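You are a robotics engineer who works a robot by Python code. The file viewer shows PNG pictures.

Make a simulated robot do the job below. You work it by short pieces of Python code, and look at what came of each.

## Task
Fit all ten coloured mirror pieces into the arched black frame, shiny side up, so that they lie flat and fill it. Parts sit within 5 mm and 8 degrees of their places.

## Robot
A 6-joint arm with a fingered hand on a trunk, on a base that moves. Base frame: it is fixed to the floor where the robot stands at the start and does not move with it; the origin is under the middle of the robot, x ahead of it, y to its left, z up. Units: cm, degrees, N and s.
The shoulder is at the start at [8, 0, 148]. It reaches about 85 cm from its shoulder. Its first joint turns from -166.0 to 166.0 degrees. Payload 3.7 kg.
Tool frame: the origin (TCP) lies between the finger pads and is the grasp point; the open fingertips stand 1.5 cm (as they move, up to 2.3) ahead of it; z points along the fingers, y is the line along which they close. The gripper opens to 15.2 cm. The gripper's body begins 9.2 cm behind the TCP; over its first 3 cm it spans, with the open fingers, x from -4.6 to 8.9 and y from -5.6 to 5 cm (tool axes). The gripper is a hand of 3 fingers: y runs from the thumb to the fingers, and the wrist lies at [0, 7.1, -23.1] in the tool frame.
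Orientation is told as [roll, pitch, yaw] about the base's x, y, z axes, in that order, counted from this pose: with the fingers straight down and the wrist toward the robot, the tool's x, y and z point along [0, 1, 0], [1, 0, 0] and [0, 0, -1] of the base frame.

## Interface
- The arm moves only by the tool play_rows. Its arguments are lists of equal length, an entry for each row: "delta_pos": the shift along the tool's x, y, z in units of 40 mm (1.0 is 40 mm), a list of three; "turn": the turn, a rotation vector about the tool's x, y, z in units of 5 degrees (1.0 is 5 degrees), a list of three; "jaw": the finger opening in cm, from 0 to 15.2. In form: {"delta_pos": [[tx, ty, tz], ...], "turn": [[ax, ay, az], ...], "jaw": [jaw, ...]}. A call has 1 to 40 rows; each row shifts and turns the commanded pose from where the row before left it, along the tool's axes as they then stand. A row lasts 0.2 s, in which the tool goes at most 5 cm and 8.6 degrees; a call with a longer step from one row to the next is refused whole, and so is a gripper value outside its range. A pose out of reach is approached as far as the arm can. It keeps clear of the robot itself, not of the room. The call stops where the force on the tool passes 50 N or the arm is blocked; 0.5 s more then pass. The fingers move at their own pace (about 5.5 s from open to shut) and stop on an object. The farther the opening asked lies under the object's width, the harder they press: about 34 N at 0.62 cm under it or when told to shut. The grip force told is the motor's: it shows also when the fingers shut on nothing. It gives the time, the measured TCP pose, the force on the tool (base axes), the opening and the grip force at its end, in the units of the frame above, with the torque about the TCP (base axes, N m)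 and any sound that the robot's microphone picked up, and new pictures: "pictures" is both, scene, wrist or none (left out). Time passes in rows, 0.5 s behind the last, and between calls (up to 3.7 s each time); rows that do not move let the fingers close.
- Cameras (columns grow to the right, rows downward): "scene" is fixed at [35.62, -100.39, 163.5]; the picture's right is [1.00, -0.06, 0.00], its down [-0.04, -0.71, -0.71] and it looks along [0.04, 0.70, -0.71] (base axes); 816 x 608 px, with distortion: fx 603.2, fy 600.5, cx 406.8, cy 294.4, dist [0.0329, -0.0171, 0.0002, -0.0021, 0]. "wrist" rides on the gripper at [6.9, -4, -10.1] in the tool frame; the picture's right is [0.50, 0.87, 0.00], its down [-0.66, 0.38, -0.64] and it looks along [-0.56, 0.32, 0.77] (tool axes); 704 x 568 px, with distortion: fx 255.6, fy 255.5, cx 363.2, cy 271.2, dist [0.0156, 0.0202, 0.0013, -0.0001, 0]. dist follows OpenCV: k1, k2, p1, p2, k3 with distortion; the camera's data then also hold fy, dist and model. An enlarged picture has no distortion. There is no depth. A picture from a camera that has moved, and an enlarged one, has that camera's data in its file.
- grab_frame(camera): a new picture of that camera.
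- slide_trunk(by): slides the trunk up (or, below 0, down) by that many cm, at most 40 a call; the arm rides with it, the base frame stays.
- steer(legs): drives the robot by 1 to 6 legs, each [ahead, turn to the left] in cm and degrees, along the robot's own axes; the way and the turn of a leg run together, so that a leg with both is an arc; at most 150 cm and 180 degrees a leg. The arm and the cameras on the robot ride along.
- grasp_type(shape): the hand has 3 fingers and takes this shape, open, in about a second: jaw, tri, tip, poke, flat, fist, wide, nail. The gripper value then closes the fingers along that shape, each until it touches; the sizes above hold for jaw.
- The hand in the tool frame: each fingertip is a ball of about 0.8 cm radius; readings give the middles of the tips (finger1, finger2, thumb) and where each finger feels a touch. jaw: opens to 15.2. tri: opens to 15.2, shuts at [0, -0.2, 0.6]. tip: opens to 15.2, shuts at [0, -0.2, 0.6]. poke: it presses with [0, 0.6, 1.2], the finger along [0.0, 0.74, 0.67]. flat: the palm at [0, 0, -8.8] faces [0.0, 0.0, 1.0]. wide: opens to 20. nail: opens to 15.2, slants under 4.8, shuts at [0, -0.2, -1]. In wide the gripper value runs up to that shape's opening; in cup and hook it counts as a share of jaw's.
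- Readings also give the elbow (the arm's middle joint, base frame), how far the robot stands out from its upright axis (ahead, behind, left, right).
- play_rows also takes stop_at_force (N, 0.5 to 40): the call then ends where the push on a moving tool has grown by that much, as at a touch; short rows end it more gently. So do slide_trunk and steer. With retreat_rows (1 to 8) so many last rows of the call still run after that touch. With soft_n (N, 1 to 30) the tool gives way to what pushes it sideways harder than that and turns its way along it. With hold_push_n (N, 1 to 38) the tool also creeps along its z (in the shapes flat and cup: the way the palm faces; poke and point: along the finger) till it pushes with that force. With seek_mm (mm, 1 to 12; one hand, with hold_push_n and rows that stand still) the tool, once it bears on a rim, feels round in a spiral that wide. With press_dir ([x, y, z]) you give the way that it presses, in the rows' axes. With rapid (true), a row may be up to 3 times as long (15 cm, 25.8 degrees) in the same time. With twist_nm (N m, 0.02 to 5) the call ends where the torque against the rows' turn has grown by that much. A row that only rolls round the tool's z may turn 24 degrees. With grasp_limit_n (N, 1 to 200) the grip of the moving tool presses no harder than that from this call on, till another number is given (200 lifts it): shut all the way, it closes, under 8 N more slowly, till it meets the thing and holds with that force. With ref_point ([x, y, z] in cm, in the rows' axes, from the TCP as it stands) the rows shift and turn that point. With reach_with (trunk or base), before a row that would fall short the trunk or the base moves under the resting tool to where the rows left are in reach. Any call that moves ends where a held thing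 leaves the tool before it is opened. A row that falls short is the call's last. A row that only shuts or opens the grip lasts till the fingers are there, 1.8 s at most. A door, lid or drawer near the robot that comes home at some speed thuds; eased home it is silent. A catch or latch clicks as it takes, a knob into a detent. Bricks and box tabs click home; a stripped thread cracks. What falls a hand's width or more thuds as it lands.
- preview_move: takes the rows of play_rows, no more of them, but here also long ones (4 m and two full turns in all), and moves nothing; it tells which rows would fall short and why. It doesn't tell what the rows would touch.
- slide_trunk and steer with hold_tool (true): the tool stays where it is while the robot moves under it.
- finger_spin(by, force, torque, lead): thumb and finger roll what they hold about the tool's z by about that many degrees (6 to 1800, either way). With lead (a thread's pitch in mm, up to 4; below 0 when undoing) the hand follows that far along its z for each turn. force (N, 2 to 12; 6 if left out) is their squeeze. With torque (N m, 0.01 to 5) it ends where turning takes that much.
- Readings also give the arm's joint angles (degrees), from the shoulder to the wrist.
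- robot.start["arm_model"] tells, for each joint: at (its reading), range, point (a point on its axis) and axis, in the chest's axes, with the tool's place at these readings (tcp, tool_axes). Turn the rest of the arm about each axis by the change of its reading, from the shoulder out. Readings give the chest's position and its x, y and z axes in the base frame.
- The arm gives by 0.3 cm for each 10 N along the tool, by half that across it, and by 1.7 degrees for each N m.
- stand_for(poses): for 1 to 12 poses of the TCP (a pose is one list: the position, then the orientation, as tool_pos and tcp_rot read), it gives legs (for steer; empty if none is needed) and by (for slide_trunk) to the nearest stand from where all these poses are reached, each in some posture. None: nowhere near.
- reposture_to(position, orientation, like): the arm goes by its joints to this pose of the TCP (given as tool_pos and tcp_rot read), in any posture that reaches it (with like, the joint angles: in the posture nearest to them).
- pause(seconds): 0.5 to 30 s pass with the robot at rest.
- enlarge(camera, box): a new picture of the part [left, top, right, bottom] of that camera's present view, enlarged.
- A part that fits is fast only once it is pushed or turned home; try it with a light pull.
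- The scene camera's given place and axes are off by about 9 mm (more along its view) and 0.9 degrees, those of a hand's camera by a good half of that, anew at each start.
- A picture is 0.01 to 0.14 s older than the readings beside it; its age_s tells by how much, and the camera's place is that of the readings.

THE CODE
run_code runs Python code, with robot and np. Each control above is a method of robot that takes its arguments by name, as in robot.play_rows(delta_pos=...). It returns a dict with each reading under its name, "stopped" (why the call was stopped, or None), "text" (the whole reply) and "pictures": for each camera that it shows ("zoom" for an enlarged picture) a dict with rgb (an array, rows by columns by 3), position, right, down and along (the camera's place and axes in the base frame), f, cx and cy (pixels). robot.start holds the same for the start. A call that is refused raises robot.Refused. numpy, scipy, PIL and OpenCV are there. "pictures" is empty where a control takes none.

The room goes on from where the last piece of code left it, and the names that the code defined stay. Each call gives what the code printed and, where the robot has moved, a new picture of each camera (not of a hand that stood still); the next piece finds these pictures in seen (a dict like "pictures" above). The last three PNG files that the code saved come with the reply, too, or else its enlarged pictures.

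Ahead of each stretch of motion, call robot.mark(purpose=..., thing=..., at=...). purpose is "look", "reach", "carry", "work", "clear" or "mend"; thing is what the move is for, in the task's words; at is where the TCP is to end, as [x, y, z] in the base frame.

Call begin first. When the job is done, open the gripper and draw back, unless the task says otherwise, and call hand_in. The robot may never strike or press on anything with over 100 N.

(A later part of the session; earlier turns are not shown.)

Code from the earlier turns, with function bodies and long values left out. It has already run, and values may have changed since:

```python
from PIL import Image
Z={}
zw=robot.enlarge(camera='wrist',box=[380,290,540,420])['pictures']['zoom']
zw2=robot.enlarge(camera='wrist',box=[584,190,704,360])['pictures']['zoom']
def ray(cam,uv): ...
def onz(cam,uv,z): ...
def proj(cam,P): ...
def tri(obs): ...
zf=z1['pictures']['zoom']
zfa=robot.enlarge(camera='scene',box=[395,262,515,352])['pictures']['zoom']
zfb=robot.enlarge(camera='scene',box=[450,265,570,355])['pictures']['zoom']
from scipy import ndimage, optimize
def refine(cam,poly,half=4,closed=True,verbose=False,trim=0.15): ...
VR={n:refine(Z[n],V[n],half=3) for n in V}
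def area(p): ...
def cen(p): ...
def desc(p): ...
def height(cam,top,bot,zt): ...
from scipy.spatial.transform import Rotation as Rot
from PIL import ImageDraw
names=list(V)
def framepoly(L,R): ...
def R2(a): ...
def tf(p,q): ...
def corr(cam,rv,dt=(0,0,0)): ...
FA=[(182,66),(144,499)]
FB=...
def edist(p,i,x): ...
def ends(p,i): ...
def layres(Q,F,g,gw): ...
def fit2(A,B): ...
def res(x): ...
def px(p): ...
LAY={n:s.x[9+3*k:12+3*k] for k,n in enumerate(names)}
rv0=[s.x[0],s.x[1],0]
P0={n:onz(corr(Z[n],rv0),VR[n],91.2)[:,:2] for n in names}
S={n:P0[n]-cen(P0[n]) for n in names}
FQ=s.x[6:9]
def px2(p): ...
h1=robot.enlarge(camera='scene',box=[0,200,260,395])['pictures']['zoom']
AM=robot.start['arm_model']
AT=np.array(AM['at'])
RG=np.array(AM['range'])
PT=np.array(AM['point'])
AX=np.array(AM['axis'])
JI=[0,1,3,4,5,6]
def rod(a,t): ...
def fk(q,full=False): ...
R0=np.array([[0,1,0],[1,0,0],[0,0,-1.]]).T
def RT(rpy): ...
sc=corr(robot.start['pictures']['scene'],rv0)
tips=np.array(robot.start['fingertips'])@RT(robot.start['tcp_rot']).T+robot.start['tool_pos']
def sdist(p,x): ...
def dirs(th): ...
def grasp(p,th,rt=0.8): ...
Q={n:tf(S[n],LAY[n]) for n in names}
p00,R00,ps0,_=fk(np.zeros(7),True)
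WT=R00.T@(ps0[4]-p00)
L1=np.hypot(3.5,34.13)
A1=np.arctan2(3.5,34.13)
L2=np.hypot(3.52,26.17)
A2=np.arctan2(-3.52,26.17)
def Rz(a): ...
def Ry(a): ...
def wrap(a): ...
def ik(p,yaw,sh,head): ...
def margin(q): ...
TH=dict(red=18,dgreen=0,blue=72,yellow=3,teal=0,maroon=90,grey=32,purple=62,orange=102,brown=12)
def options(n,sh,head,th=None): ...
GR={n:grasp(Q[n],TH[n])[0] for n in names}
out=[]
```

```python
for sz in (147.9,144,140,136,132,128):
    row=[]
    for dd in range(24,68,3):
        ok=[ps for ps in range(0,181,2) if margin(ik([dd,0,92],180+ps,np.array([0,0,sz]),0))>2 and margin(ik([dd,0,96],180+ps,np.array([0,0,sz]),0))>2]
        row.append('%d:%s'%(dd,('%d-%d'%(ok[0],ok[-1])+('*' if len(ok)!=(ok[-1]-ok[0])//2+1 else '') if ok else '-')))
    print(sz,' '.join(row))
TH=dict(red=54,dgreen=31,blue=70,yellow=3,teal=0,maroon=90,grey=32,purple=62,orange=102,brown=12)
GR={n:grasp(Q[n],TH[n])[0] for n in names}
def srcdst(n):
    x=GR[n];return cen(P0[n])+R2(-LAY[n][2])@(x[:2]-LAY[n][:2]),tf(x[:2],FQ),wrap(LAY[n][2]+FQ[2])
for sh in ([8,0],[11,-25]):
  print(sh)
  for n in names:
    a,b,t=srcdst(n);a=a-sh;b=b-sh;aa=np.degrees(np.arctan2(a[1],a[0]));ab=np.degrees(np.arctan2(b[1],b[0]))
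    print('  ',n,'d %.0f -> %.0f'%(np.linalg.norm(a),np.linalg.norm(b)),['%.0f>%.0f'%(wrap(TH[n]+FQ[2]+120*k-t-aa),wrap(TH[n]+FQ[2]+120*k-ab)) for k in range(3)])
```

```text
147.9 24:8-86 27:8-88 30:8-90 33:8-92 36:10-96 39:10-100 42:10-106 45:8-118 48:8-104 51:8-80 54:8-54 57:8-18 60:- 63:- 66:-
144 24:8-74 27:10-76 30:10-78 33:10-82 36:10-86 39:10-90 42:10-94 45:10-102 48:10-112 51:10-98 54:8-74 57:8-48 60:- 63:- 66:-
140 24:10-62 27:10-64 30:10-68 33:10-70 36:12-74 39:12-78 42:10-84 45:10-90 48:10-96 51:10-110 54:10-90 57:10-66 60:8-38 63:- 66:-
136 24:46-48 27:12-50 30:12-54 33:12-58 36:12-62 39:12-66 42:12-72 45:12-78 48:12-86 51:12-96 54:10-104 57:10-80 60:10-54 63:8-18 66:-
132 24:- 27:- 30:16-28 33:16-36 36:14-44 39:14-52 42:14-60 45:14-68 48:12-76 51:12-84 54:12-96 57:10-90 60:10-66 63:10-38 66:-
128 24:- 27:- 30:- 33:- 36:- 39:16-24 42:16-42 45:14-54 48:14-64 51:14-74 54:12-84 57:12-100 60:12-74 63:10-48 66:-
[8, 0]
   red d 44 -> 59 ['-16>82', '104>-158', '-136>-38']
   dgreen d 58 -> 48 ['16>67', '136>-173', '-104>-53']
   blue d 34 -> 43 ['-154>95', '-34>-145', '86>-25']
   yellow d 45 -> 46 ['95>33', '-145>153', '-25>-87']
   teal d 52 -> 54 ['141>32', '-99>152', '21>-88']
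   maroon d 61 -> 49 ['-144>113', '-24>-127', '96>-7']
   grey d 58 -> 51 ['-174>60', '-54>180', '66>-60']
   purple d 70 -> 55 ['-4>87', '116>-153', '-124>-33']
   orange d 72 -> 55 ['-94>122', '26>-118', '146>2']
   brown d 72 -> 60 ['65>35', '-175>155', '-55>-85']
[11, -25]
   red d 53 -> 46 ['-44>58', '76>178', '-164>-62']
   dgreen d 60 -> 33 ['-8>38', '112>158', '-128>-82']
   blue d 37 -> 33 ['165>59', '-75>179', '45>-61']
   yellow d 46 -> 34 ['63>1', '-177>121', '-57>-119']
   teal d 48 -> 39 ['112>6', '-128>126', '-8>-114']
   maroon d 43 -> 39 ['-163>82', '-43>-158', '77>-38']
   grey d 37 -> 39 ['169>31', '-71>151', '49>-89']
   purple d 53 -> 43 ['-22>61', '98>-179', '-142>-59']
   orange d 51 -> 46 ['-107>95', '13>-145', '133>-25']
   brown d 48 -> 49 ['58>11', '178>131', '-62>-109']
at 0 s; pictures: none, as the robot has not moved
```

```python
def ikR(p,R,sh,head):
    W=np.array(p)+R@WT-sh;h=np.hypot(W[0],W[1]);D=np.hypot(h,W[2])
    if D>=L1+L2: return None
    az=np.degrees(np.arctan2(W[1],W[0]));b=np.arccos((D*D-L1*L1-L2*L2)/(2*L1*L2))
    u=np.arctan2(h,-W[2])-np.arccos((L1*L1+D*D-L2*L2)/(2*L1*D))
    q2=np.degrees(u-A1);q4=np.degrees(b+A1-A2)
    M=(Rz(az)@Ry(-(q2+q4))).T@R@R00.T
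    q6=-np.degrees(np.arccos(np.clip(M[2,2],-1,1)));q5=-np.degrees(np.arctan2(M[1,2],M[0,2]));q7=-np.degrees(np.arctan2(M[2,1],-M[2,0]))
    return np.array([wrap(head-az),q2,0,q4,q5,q6,q7])
last=robot.start
def shoulder():
    h=last['robot x, y, heading'][2];return np.array(last['chest position'])+Rz(h)@[8,0,0],h
def cur(): return np.array(last['tool_pos'],float),RT(last['tcp_rot'])
def to_rows(Ps,Rs):
    dp=[(Rs[i].T@(Ps[i+1]-Ps[i])/4).tolist() for i in range(len(Ps)-1)]
    tn=[(np.degrees(Rot.from_matrix(Rs[i].T@Rs[i+1]).as_rotvec())/5).tolist() for i in range(len(Ps)-1)]
    return dp,tn
def resample(Ps,Rs,vmax=4.0,wmax=8.2,ramp=3,Qs=None,qmax=12):
    from scipy.spatial.transform import Slerp
    Ps=np.array(Ps);rr=Rot.from_matrix(np.array(Rs))
    c=np.maximum(np.linalg.norm(np.diff(Ps,axis=0),axis=1)/vmax,np.degrees((rr[:-1].inv()*rr[1:]).magnitude())/wmax)
    if Qs is not None: c=np.maximum(c,abs(np.diff(Qs,axis=0)).max(1)/qmax)
    c=np.r_[0,np.cumsum(c+1e-9)];n=1
    while True:
        w=np.minimum(1,np.minimum(np.arange(1,n+1),np.arange(n,0,-1))/(ramp+0.0))
        if w.sum()>=c[-1]: break
        n+=1
    t=np.clip(np.r_[0,np.cumsum(w)]/w.sum()*c[-1],0,c[-1])
    return np.stack([np.interp(t,c,Ps[:,k]) for k in range(3)],1),Slerp(c,rr)(t).as_matrix()
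def sstep(x): x=np.clip(x,0,1);return x*x*(3-2*x)
def transit(p0,y0,p1,y1,zc,sh=None,head=None,N=160,bulge=0,q6lim=-111,lead=0.07,verbose=True):
    # rises to zc, goes over, sinks; the yaw goes the way the last joint allows, leaning outward where the wrist needs it
    if sh is None: sh,head=shoulder()
    p0=np.array(p0,float);p1=np.array(p1,float)
    az=lambda p:np.degrees(np.arctan2(p[1]-sh[1],p[0]-sh[0]))
    a0=(y0+180-az(p0))%360;a1=(y1+180-az(p1))%360
    dy=a1-a0+wrap(az(p1)-az(p0))
    s=np.linspace(0,1,N);l0=lead if zc-p0[2]>2 else 0;l1=lead*0.5 if zc-p1[2]>2 else 0
    u=sstep((s-l0)/(1-l0-l1))
    Ps=p0+(p1-p0)*u[:,None]
    rad=Ps[:,:2]-sh[:2];rad/=np.linalg.norm(rad,axis=1)[:,None];Ps[:,:2]+=rad*(bulge*4*u*(1-u))[:,None]
    up=lambda x:1-(1-np.clip(x,0,1))**2
    Ps[:,2]=zc+(p0[2]-zc)*(1-(up(s/0.3) if p0[2]<zc else sstep(s/0.5)))+(p1[2]-zc)*(1-up((1-s)/0.3))
    ys=y0+dy*u
    def Rof(i,t): a=np.radians(az(Ps[i]));return rod(np.array([np.sin(a),-np.cos(a),0]),np.radians(t))@Rz(ys[i])@R0
    need=np.zeros(N)
    qe=[ikR(Ps[i],Rof(i,0),sh,head) for i in(0,N-1)]
    for i in range(N):
        lim=q6lim
        for k,w in((0,1-sstep(s[i]/0.2)),(1,1-sstep((1-s[i])/0.2))):
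            if qe[k] is not None and qe[k][5]<q6lim: lim=min(lim,q6lim+(qe[k][5]-0.01-q6lim)*w)
        for t in np.arange(0,75,0.5):
            q=ikR(Ps[i],Rof(i,t),sh,head)
            if q is not None and q[5]>=lim and (q[3]>24 or i<8 or i>N-9): need[i]=t;break
        else: need[i]=np.nan
    assert not np.isnan(need).any(),need
    tau=need.copy()
    for _ in range(60):
        tau=np.maximum(ndimage.gaussian_filter1d(tau,2,mode='nearest'),need);tau[0]=tau[-1]=0
        tau=np.maximum(need,np.minimum(tau,200*np.minimum(u,1-u)))
    Rs=[Rof(i,tau[i]) for i in range(N)];Qs=[ikR(Ps[i],Rs[i],sh,head) for i in range(N)]
    assert all(q is not None for q in Qs);Qs=np.array(Qs)
    P2,R2_=resample(Ps,Rs,Qs=Qs)
    if verbose: print('turn %.0f tilt %.0f ends %.1f %.1f rows %d'%(dy,tau.max(),need[0],need[-1],len(P2)-1),'\n qmin',Qs.min(0),'\n qmax',Qs.max(0))
    return P2,R2_
def show(r):
    print({k:r[k] for k in r if k not in('text','pictures','stands out','chest axes','elbow','shape')})
a,b,t=srcdst('dgreen');ypick=TH['dgreen']+FQ[2]+180-t
print(a,b,ypick)
Ps,Rs=transit(cur()[0],0,np.r_[a,104],ypick,103,bulge=18)
dp,tn=to_rows(Ps,Rs)
print(np.c_[Ps,Rot.from_matrix(Rs@R0.T).as_euler('xyz',degrees=True)])
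print(robot.preview_move(delta_pos=dp,turn=tn,jaw=[7.5]*len(dp))['text'])
for o in([(Z['brown'],(465,63)),(zw,(515,192))],[(zf,(74,449)),(zw2,(516,152))]):
    print(tri([(corr(o[0][0],rv0,(0.45,0,0)),o[0][1]),o[1]]))
```

```text
[66.09 -0.73] [ 43.2  -33.35] 195.49329496602573
turn -165 tilt 44 ends 0.0 0.0 rows 30 
 qmin [   3.     19.87    0.     43.55  -44.78 -112.66 -109.69] 
 qmax [ 89.49  49.14   0.    97.2   40.7  -64.77 160.24]
[[   1.38  -47.81  109.54    0.      0.      0.  ]
 [   1.73  -47.96  109.38   -2.16    0.24   -1.03]
 [   2.66  -48.32  108.99   -6.66    0.29   -3.7 ]
 [   4.28  -48.84  108.39  -13.18   -0.85   -7.9 ]
 [   6.16  -49.29  107.79  -19.19   -3.5   -12.02]
 [   8.38  -49.65  107.18  -24.21   -7.66  -15.99]
 [  11.01  -49.87  106.55  -27.75  -13.15  -19.85]
 [  13.89  -49.89  105.96  -29.85  -19.55  -23.43]
 [  17.14  -49.67  105.39  -29.73  -26.39  -27.41]
 [  20.65  -49.15  104.87  -27.07  -33.03  -32.32]
 [  24.34  -48.33  104.41  -21.64  -38.59  -38.79]
 [  28.02  -47.22  104.01  -14.01  -42.58  -46.72]
 [  31.61  -45.86  103.69   -4.82  -44.12  -55.78]
 [  35.12  -44.25  103.43    4.42  -43.29  -64.87]
 [  38.51  -42.42  103.23   12.32  -40.19  -72.92]
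 [  41.78  -40.38  103.09   18.01  -35.27  -79.4 ]
 [  44.88  -38.16  103.02   20.97  -28.97  -84.28]
 [  47.72  -35.86  103.     21.32  -22.14  -88.05]
 [  50.46  -33.36  103.     20.    -15.53  -91.78]
 [  53.12  -30.64  103.     17.5    -9.71  -96.  ]
 [  55.64  -27.71  103.     14.2    -5.07 -100.91]
 [  57.98  -24.64  103.     10.57   -1.83 -106.52]
 [  60.1   -21.42  103.      7.09    0.06 -112.8 ]
 [  62.    -18.06  103.      4.15    0.82 -119.71]
 [  63.64  -14.57  103.      2.03    0.84 -127.25]
 [  64.89  -11.18  103.01    0.81    0.55 -135.08]
 [  65.72   -8.09  103.06    0.26    0.26 -142.78]
 [  66.15   -5.33  103.16    0.06    0.09 -150.24]
 [  66.26   -2.88  103.34    0.01    0.02 -157.5 ]
 [  66.17   -1.39  103.59    0.      0.   -162.26]
 [  66.09   -0.73  104.      0.      0.   -164.51]]
every row is in reach
fingertips at the last pose, as now bent (base frame): [[64.0, -8.9, 103.3], [60.1, 5.2, 103.3], [74.2, 1.5, 103.3]]
(array([ 36.89, -61.96,  91.77]), [np.float64(0.11337957940257917), np.float64(0.11337957940258396)])
(array([ 39.21, -37.46,  91.36]), [np.float64(0.1539603621505977), np.float64(0.15396036215057715)])
at 0 s; pictures: scene, wrist
```

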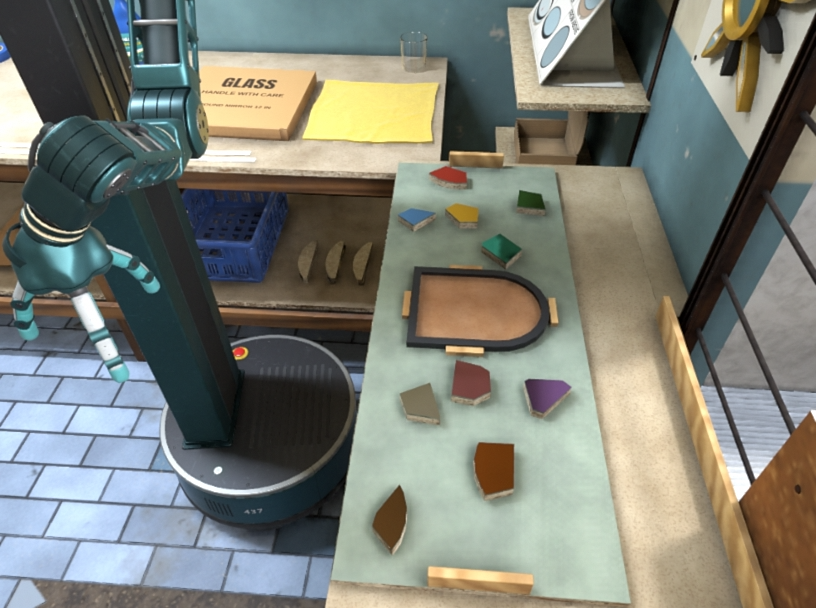

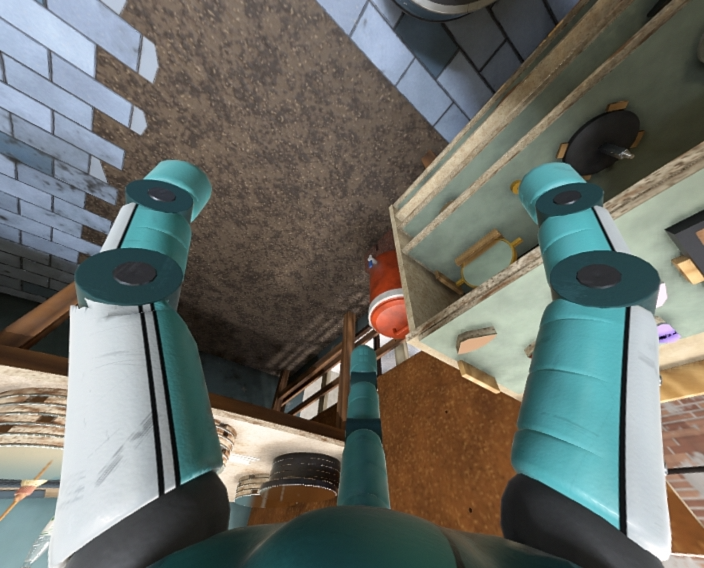

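```python
LOG=[];SH=[]
def play(Ps,Rs,jaw,**kw):
    global last,cmd
    dp,tn=to_rows(Ps,Rs);J=list(np.broadcast_to(np.array(jaw,float),(len(dp),)))
    r=robot.play_rows(delta_pos=dp,turn=tn,jaw=[float(j) for j in J],**kw);last=r;LOG.append(r)
    p,R=cur();print('at',p,'rot',r['tcp_rot'],'err',np.round(p-Ps[-1],2),np.round(np.degrees(Rot.from_matrix(R@Rs[-1].T).as_rotvec()),2),'w',r['gripper_width'],'F',r['ft_force'],'ff',r['finger_force'],'stop',r['stopped'],'t',r['time_s'])
    return r
def snap(tag,wb=(),sb=()):
    d=dict(tag=tag,r=last,p=cur()[0],R=cur()[1])
    d['wrist']=robot.grab_frame(camera='wrist')['pictures']['wrist']
    d['scene']=robot.grab_frame(camera='scene')['pictures']['scene']
    d['wz']=[robot.enlarge(camera='wrist',box=[int(v) for v in b])['pictures']['zoom'] for b in wb]
    d['sz']=[robot.enlarge(camera='scene',box=[int(v) for v in b])['pictures']['zoom'] for b in sb]
    SH.append(d);return d
def sbox(P,w=130):
    u,v=proj(sc,P)[0];h=w*608/816;u=np.clip(u,w/2,816-w/2);v=np.clip(v,h/2,608-h/2);return [u-w/2,v-h/2,u+w/2,v+h/2]
QUAD=[[x,y,x+280,y+226] for y in(0,171,342) for x in(0,212,424)]
snap('start',wb=[[380,290,540,420],[584,190,704,360]],sb=[[0,200,260,395]])
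Ps,Rs=transit(cur()[0],0,np.r_[a+[0.2,-0.7],104.5],ypick+1,104,bulge=16,verbose=False)
robot.mark(purpose='reach',thing='dark green mirror piece',at=[66.3,-1.4,92.3])
k=20
A_=resample(Ps[:k+1],Rs[:k+1],ramp=2);B_=resample(Ps[k:],Rs[k:],ramp=2)
r=play(*A_,jaw=9.0);show(r)
d=snap('overframe',wb=QUAD,sb=[sbox(cur()[0],180)])
Image.fromarray(d['wrist']['rgb']).save('a.png');Image.fromarray(d['sz'][0]['rgb']).save('b.png')
r=play(*B_,jaw=7.4);show(r)
d=snap('overdgreen',wb=QUAD,sb=[sbox(cur()[0],150)])
Image.fromarray(d['sz'][0]['rgb']).save('c.png')
```

```text
at [ 53.57 -27.93 103.86] rot [18.3, -7.4, -99.9] err [-0.06 -0.15 -0.14] [ 0.11  0.04 -0.05] w 9.04 F [-0.4, -0.2, -0.4] ff 0.0 stop None t 4.6
{'stopped': None, 'time_s': 4.6, 'tool_pos': [53.57, -27.93, 103.86], 'tcp_rot': [18.3, -7.4, -99.9], 'ft_force': [-0.4, -0.2, -0.4], 'ft_torque': [0.0, 0.01, 0.01], 'gripper_width': 9.04, 'finger_force': 0.0, 'fingertips': [[4.58, 2.71, 0.63], [-4.56, 2.69, 0.58], [0.03, -5.43, 0.55]], 'joint angles': [39.1, 35.4, 0.0, 71.6, 38.2, -106.7, 64.5], "joints allow a turn about the tool's z of": [100.0, -20.0], 'trunk travel left (down, up)': [-84.0, 0.0], 'robot x, y, heading': [-0.18, 0.0, 0.1], 'chest position': [-0.09, -0.04, 147.87]}
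at [ 66.32  -1.43 104.29] rot [0.2, 0.1, -163.5] err [ 0.03 -0.   -0.21] [-0.16 -0.15  0.01] w 7.32 F [0.2, -0.1, -0.2] ff 0.0 stop None t 7.0
{'stopped': None, 'time_s': 7.0, 'tool_pos': [66.32, -1.43, 104.29], 'tcp_rot': [0.2, 0.1, -163.5], 'ft_force': [0.2, -0.1, -0.2], 'ft_torque': [0.02, -0.01, 0.02], 'gripper_width': 7.32, 'finger_force': 0.0, 'fingertips': [[3.93, 2.19, 0.6], [-3.89, 2.27, 0.64], [0.01, -4.49, 0.61]], 'joint angles': [3.9, 41.6, 0.0, 61.7, 14.1, -65.7, 158.2], "joints allow a turn about the tool's z of": [10.0, -60.0], 'trunk travel left (down, up)': [-84.0, 0.0], 'robot x, y, heading': [-0.18, 0.0, 0.1], 'chest position': [-0.03, 0.08, 147.92]}
at 7 s; pictures: scene, wrist, a.png, b.png, c.png
```

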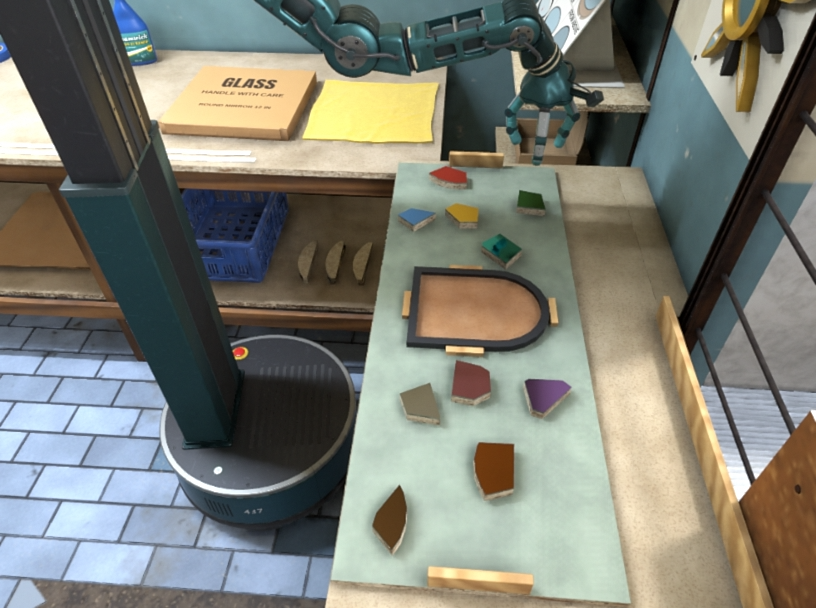

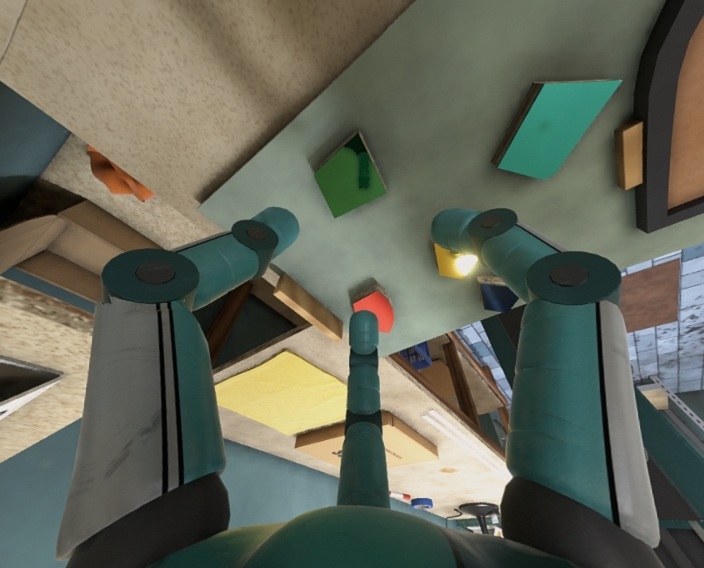

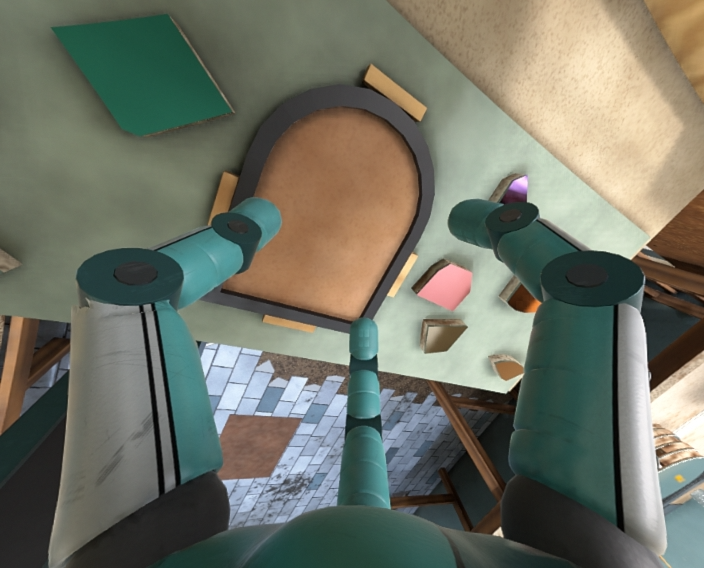

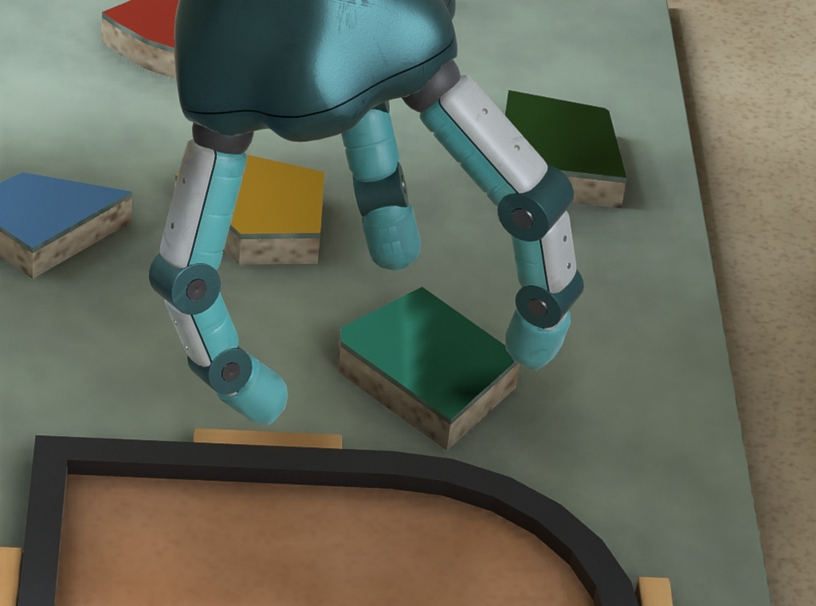

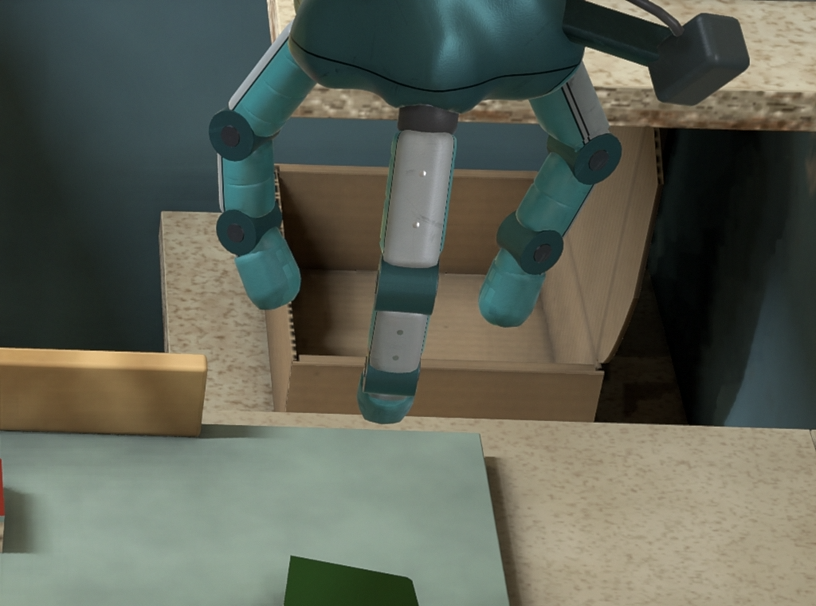

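```python
def camR(c): 
    M=np.c_[c['right'],c['down'],c['along']];u,_,vt=np.linalg.svd(M);return u@vt
for d in SH:
    c=d['wrist'];print(d['tag'],np.round(d['R'].T@(c['position']-d['p']),3).tolist(),np.round(Rot.from_matrix(d['R'].T@camR(c)).as_rotvec(degrees=True),3).tolist())
HE_R=Rot.from_matrix([d['R'].T@camR(d['wrist']) for d in SH]).mean().as_matrix();HE_t=np.mean([d['R'].T@(d['wrist']['position']-d['p']) for d in SH],0)
SC_R=camR(robot.start['pictures']['scene']);SC_t=np.array(robot.start['pictures']['scene']['position'])
def rv2R(v): return Rot.from_rotvec(np.radians(v)).as_matrix()
def withpose(c,R,t):
    c=dict(c);c['right'],c['down'],c['along']=R.T;c['position']=np.array(t);return c
CAL=dict(sc=np.r_[rv0,0.4,0,0],he=np.zeros(6),zt=91.8)
def spose(cal=None): v=(cal or CAL)['sc'];return rv2R(v[:3])@SC_R,SC_t+v[3:]
def tpose(d,dl=None):
    R=camR(d['wrist'])@HE_R.T;p=d['p'];dl=d.get('dl',np.zeros(6)) if dl is None else dl
    return rv2R(dl[:3])@R,p+dl[3:]
def wpose(d,cal=None,dl=None):
    v=(cal or CAL)['he'];R,p=tpose(d,dl);return R@rv2R(v[:3])@HE_R,p+R@(HE_t+v[3:])
cl=[(1,SH[1]['wrist'],'teal',[0,1,2,3,4],[(145,135),(233,112),(168,14),(52,27),(125,132)]),
(2,SH[2]['wrist'],'teal',[0,1,2,3,4],[(550,178),(622,80),(543,83),(497,167),(540,179)]),
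(2,SH[2]['wrist'],'dgreen',[0,1,2,4],[(386,193),(358,134),(314,173),(336,217)]),
(0,zw,'brown',[7,2,1],[(515,192),(346,282),(357,232)])]
def verts(n,cal): return onz(withpose(Z[n],*spose(cal)),VR[n],cal['zt'])
for k,c,n,ii,uv in cl: print(n,proj(withpose(c,*wpose(SH[k])),verts(n,CAL)[ii]).tolist().__len__(),(proj(withpose(c,*wpose(SH[k])),verts(n,CAL)[ii])-uv).ravel())
def mk(x): return dict(sc=x[:6],he=x[6:12],zt=x[12])
def res(x):
    cal=mk(x);r=[]
    for k,c,n,ii,uv in cl: r+=list((proj(withpose(c,*wpose(SH[k],cal)),verts(n,cal)[ii])-uv).ravel()*255/c['f'])
    return np.r_[r,(x[:2]-rv0[:2])/0.06,x[2]/0.6,x[3:6]/0.7,x[6:9]/0.35,x[9:12]/0.35]
s=optimize.least_squares(res,np.r_[CAL['sc'],CAL['he'],CAL['zt']]);print(s.x,s.fun);CAL=mk(s.x)
def overlay(c,polys,fn=None,scale=1):
    im=Image.fromarray(c['rgb']);im=im.resize((im.width*scale,im.height*scale),Image.BICUBIC);dr=ImageDraw.Draw(im)
    for P in polys:
        if ((P-c['position'])@c['along']).min()<2: continue
        q=(proj(c,P)+.5)*scale-.5
        if abs(q).max()<1e4: dr.line([tuple(map(float,v)) for v in np.r_[q,q[:1]]],fill=(255,0,255))
    if fn: im.save(fn)
    return im
fr=np.r_[onz(withpose(zfa,*spose()),FA,CAL['zt']-.5),onz(withpose(zfb,*spose()),FB,CAL['zt']-.5)]
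for k in(1,2): overlay(withpose(SH[k]['wrist'],*wpose(SH[k])),[verts(n,CAL) for n in names]+[fr],f'o{k}.png',2)
```

```text
start [6.82, -3.812, -10.057] [-36.207, -21.003, 57.376]
overframe [7.071, -3.998, -10.072] [-36.239, -20.892, 57.473]
overdgreen [7.146, -4.023, -10.108] [-36.26, -20.919, 57.563]
teal 5 [ 7.77  9.15 10.06  6.75 13.91 10.7  17.82 13.6  11.07  5.26]
teal 5 [ 30.92 -15.56  40.6  -22.06  33.6  -18.32  23.26 -10.06  28.7   -9.8 ]
dgreen 4 [ 17.78  -8.24  18.13 -12.66  14.89  -7.5   12.57  -4.65]
brown 3 [-9.02  3.72 -8.22  3.33 -7.83  2.6 ]
[ 0.66  0.48 -0.02  1.01  0.32  0.16 -0.17 -0.09 -0.31  0.65 -0.54  0.07 91.2 ] [-3.37  1.05  0.32 -0.36  1.33  0.43  1.39  0.93 -0.65 -3.23  3.55 -4.52 -1.84  0.84  0.3   1.3  -0.66  0.61  2.56  0.57  0.27 -0.2  -0.67 -0.87 -0.67  1.19
 -2.09  1.62 -0.39 -0.26 -0.18 -0.57  0.11 -0.65 -0.38  0.15 -0.03  1.45  0.45  0.22 -0.48 -0.27 -0.89  1.86 -1.56  0.2 ]
at 7 s; pictures: o1.png, o2.png
```

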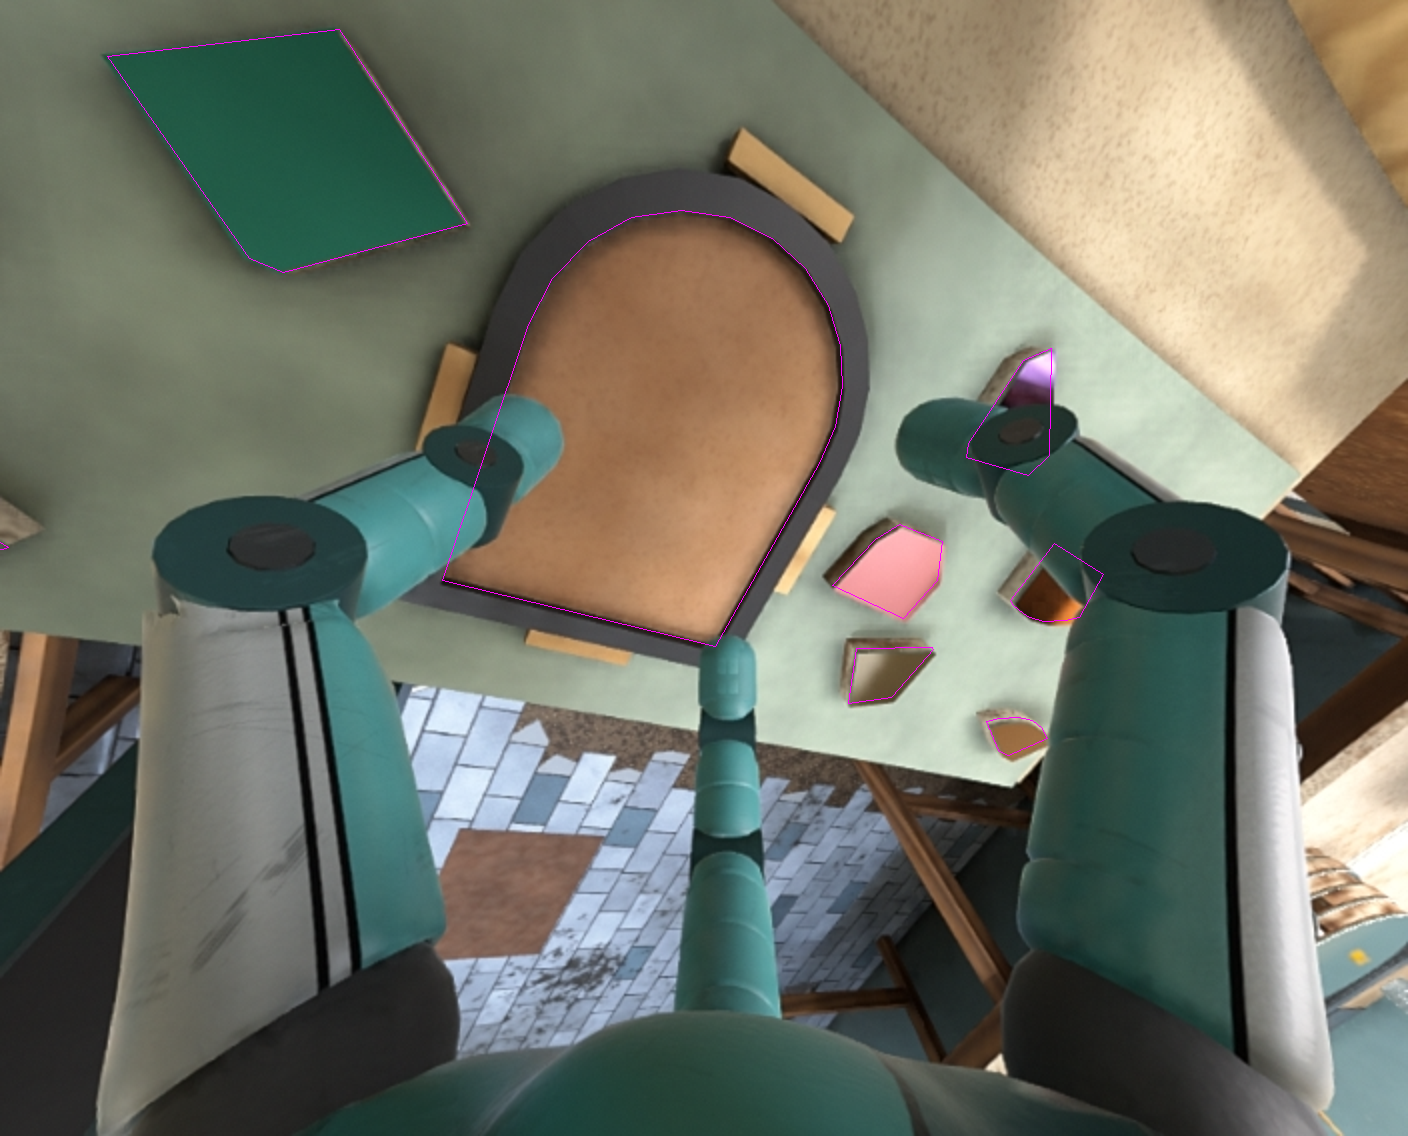

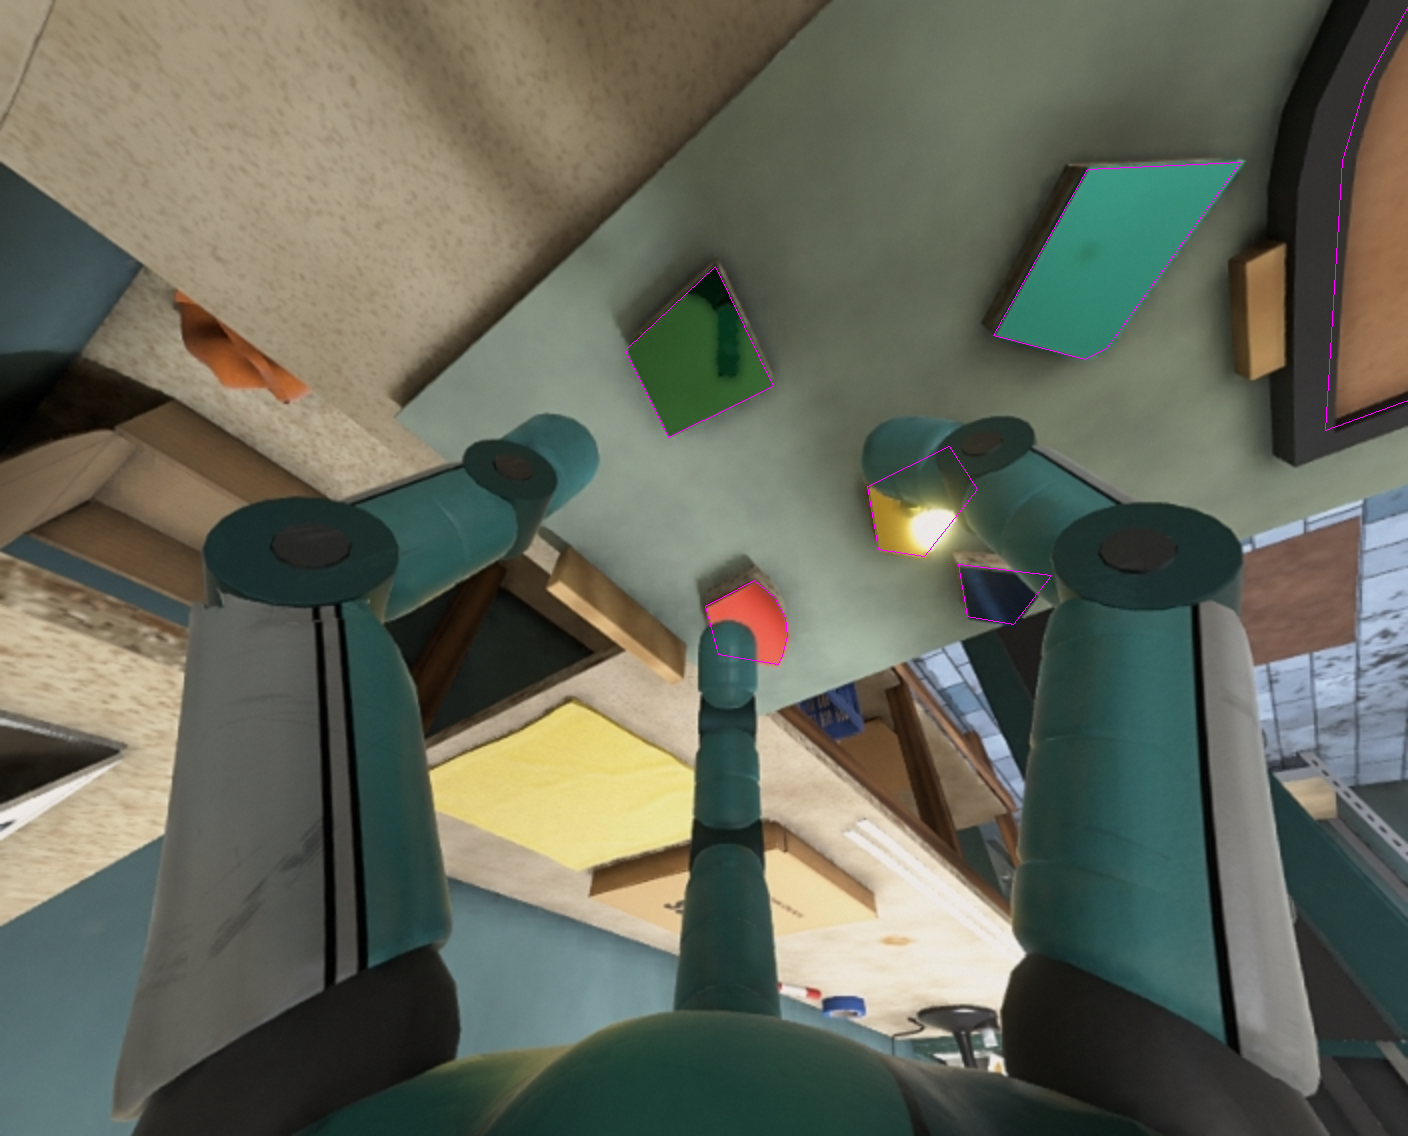

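```python
HE_t=np.array([6.93,-4.0,-10.1])
def tpose(d,dl=None):
    R=camR(d['wrist'])@HE_R.T;p=d['wrist']['position']-R@HE_t;dl=d.get('dl',np.zeros(6)) if dl is None else dl
    return rv2R(dl[:3])@R,p+dl[3:]
s=optimize.least_squares(res,np.r_[CAL['sc'],CAL['he'],CAL['zt']]);print(s.x,s.fun,s.cost);CAL=mk(s.x)
def toolcam(c): v=CAL['he'];return withpose(c,rv2R(v[:3])@HE_R,HE_t+v[3:])
tc=toolcam(SH[2]['wrist'])
print(proj(tc,SH[2]['r']['fingertips']))
def onplane(uv,ang,off):
    e=np.array([np.cos(np.radians(ang)),np.sin(np.radians(ang)),0]);n=np.array([-e[1],e[0],0]);p=tc['position'];n*=np.sign(n@p);dd=ray(tc,uv)[0]
    X=p+dd*(off-n@p)/(n@dd);return np.round([X@e,X[2]],2)
for uvL,uvR in(((256,233),(491,222)),((155,273),(569,275))):
    print(onplane(uvL,-90,0.9),onplane(uvR,30,0.9))
for uvL,uvR in(((161,195),(565,197)),((134,273),(599,275))):
    print(onplane(uvL,-90,0.9),onplane(uvR,30,0.9))
t1=robot.enlarge(camera='wrist',box=[220,180,340,277]);t2=robot.enlarge(camera='wrist',box=[410,180,530,277]);t3=robot.enlarge(camera='wrist',box=[304,290,424,387])
for i,t_ in enumerate((t1,t2,t3)):
    c=toolcam(t_['pictures']['zoom']);pol=[]
    for T in np.array(SH[2]['r']['fingertips']):
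        v=T-c['position'];v/=np.linalg.norm(v);e1=np.cross(v,[0,0,1]);e1/=np.linalg.norm(e1);e2=np.cross(v,e1);aa=np.linspace(0,2*np.pi,40)
        pol.append(T+0.8*(np.outer(np.cos(aa),e1)+np.outer(np.sin(aa),e2)))
    overlay(c,pol,f't{i}.png')
```

```text
[ 0.65  0.48  0.04  1.16  0.33  0.1  -0.15 -0.07 -0.37  0.62 -0.41  0.08 91.26] [-3.36  1.11  0.41 -0.32  1.4   0.41  1.34  0.89 -0.65 -3.18  3.57 -4.51 -1.84  0.84  0.3   1.28 -0.66  0.63  2.57  0.59  0.25 -0.19 -0.7  -0.88 -0.71  1.19
 -2.12  1.64 -0.31 -0.37 -0.2  -0.6   0.09 -0.73 -0.42  0.14  0.06  1.65  0.47  0.14 -0.44 -0.19 -1.07  1.76 -1.17  0.22] 47.685146821545594
[[443.41 231.2 ]
 [362.68 320.94]
 [282.   231.36]]
[ 5.31 -1.46] [ 6.17 -1.29]
[ 6.9  -4.77] [ 6.87 -4.78]
[ 8.42 -1.61] [ 8.44 -1.62]
[ 7.24 -4.97] [ 7.35 -5.05]
at 7 s; pictures: t0.png, t1.png, t2.png
```

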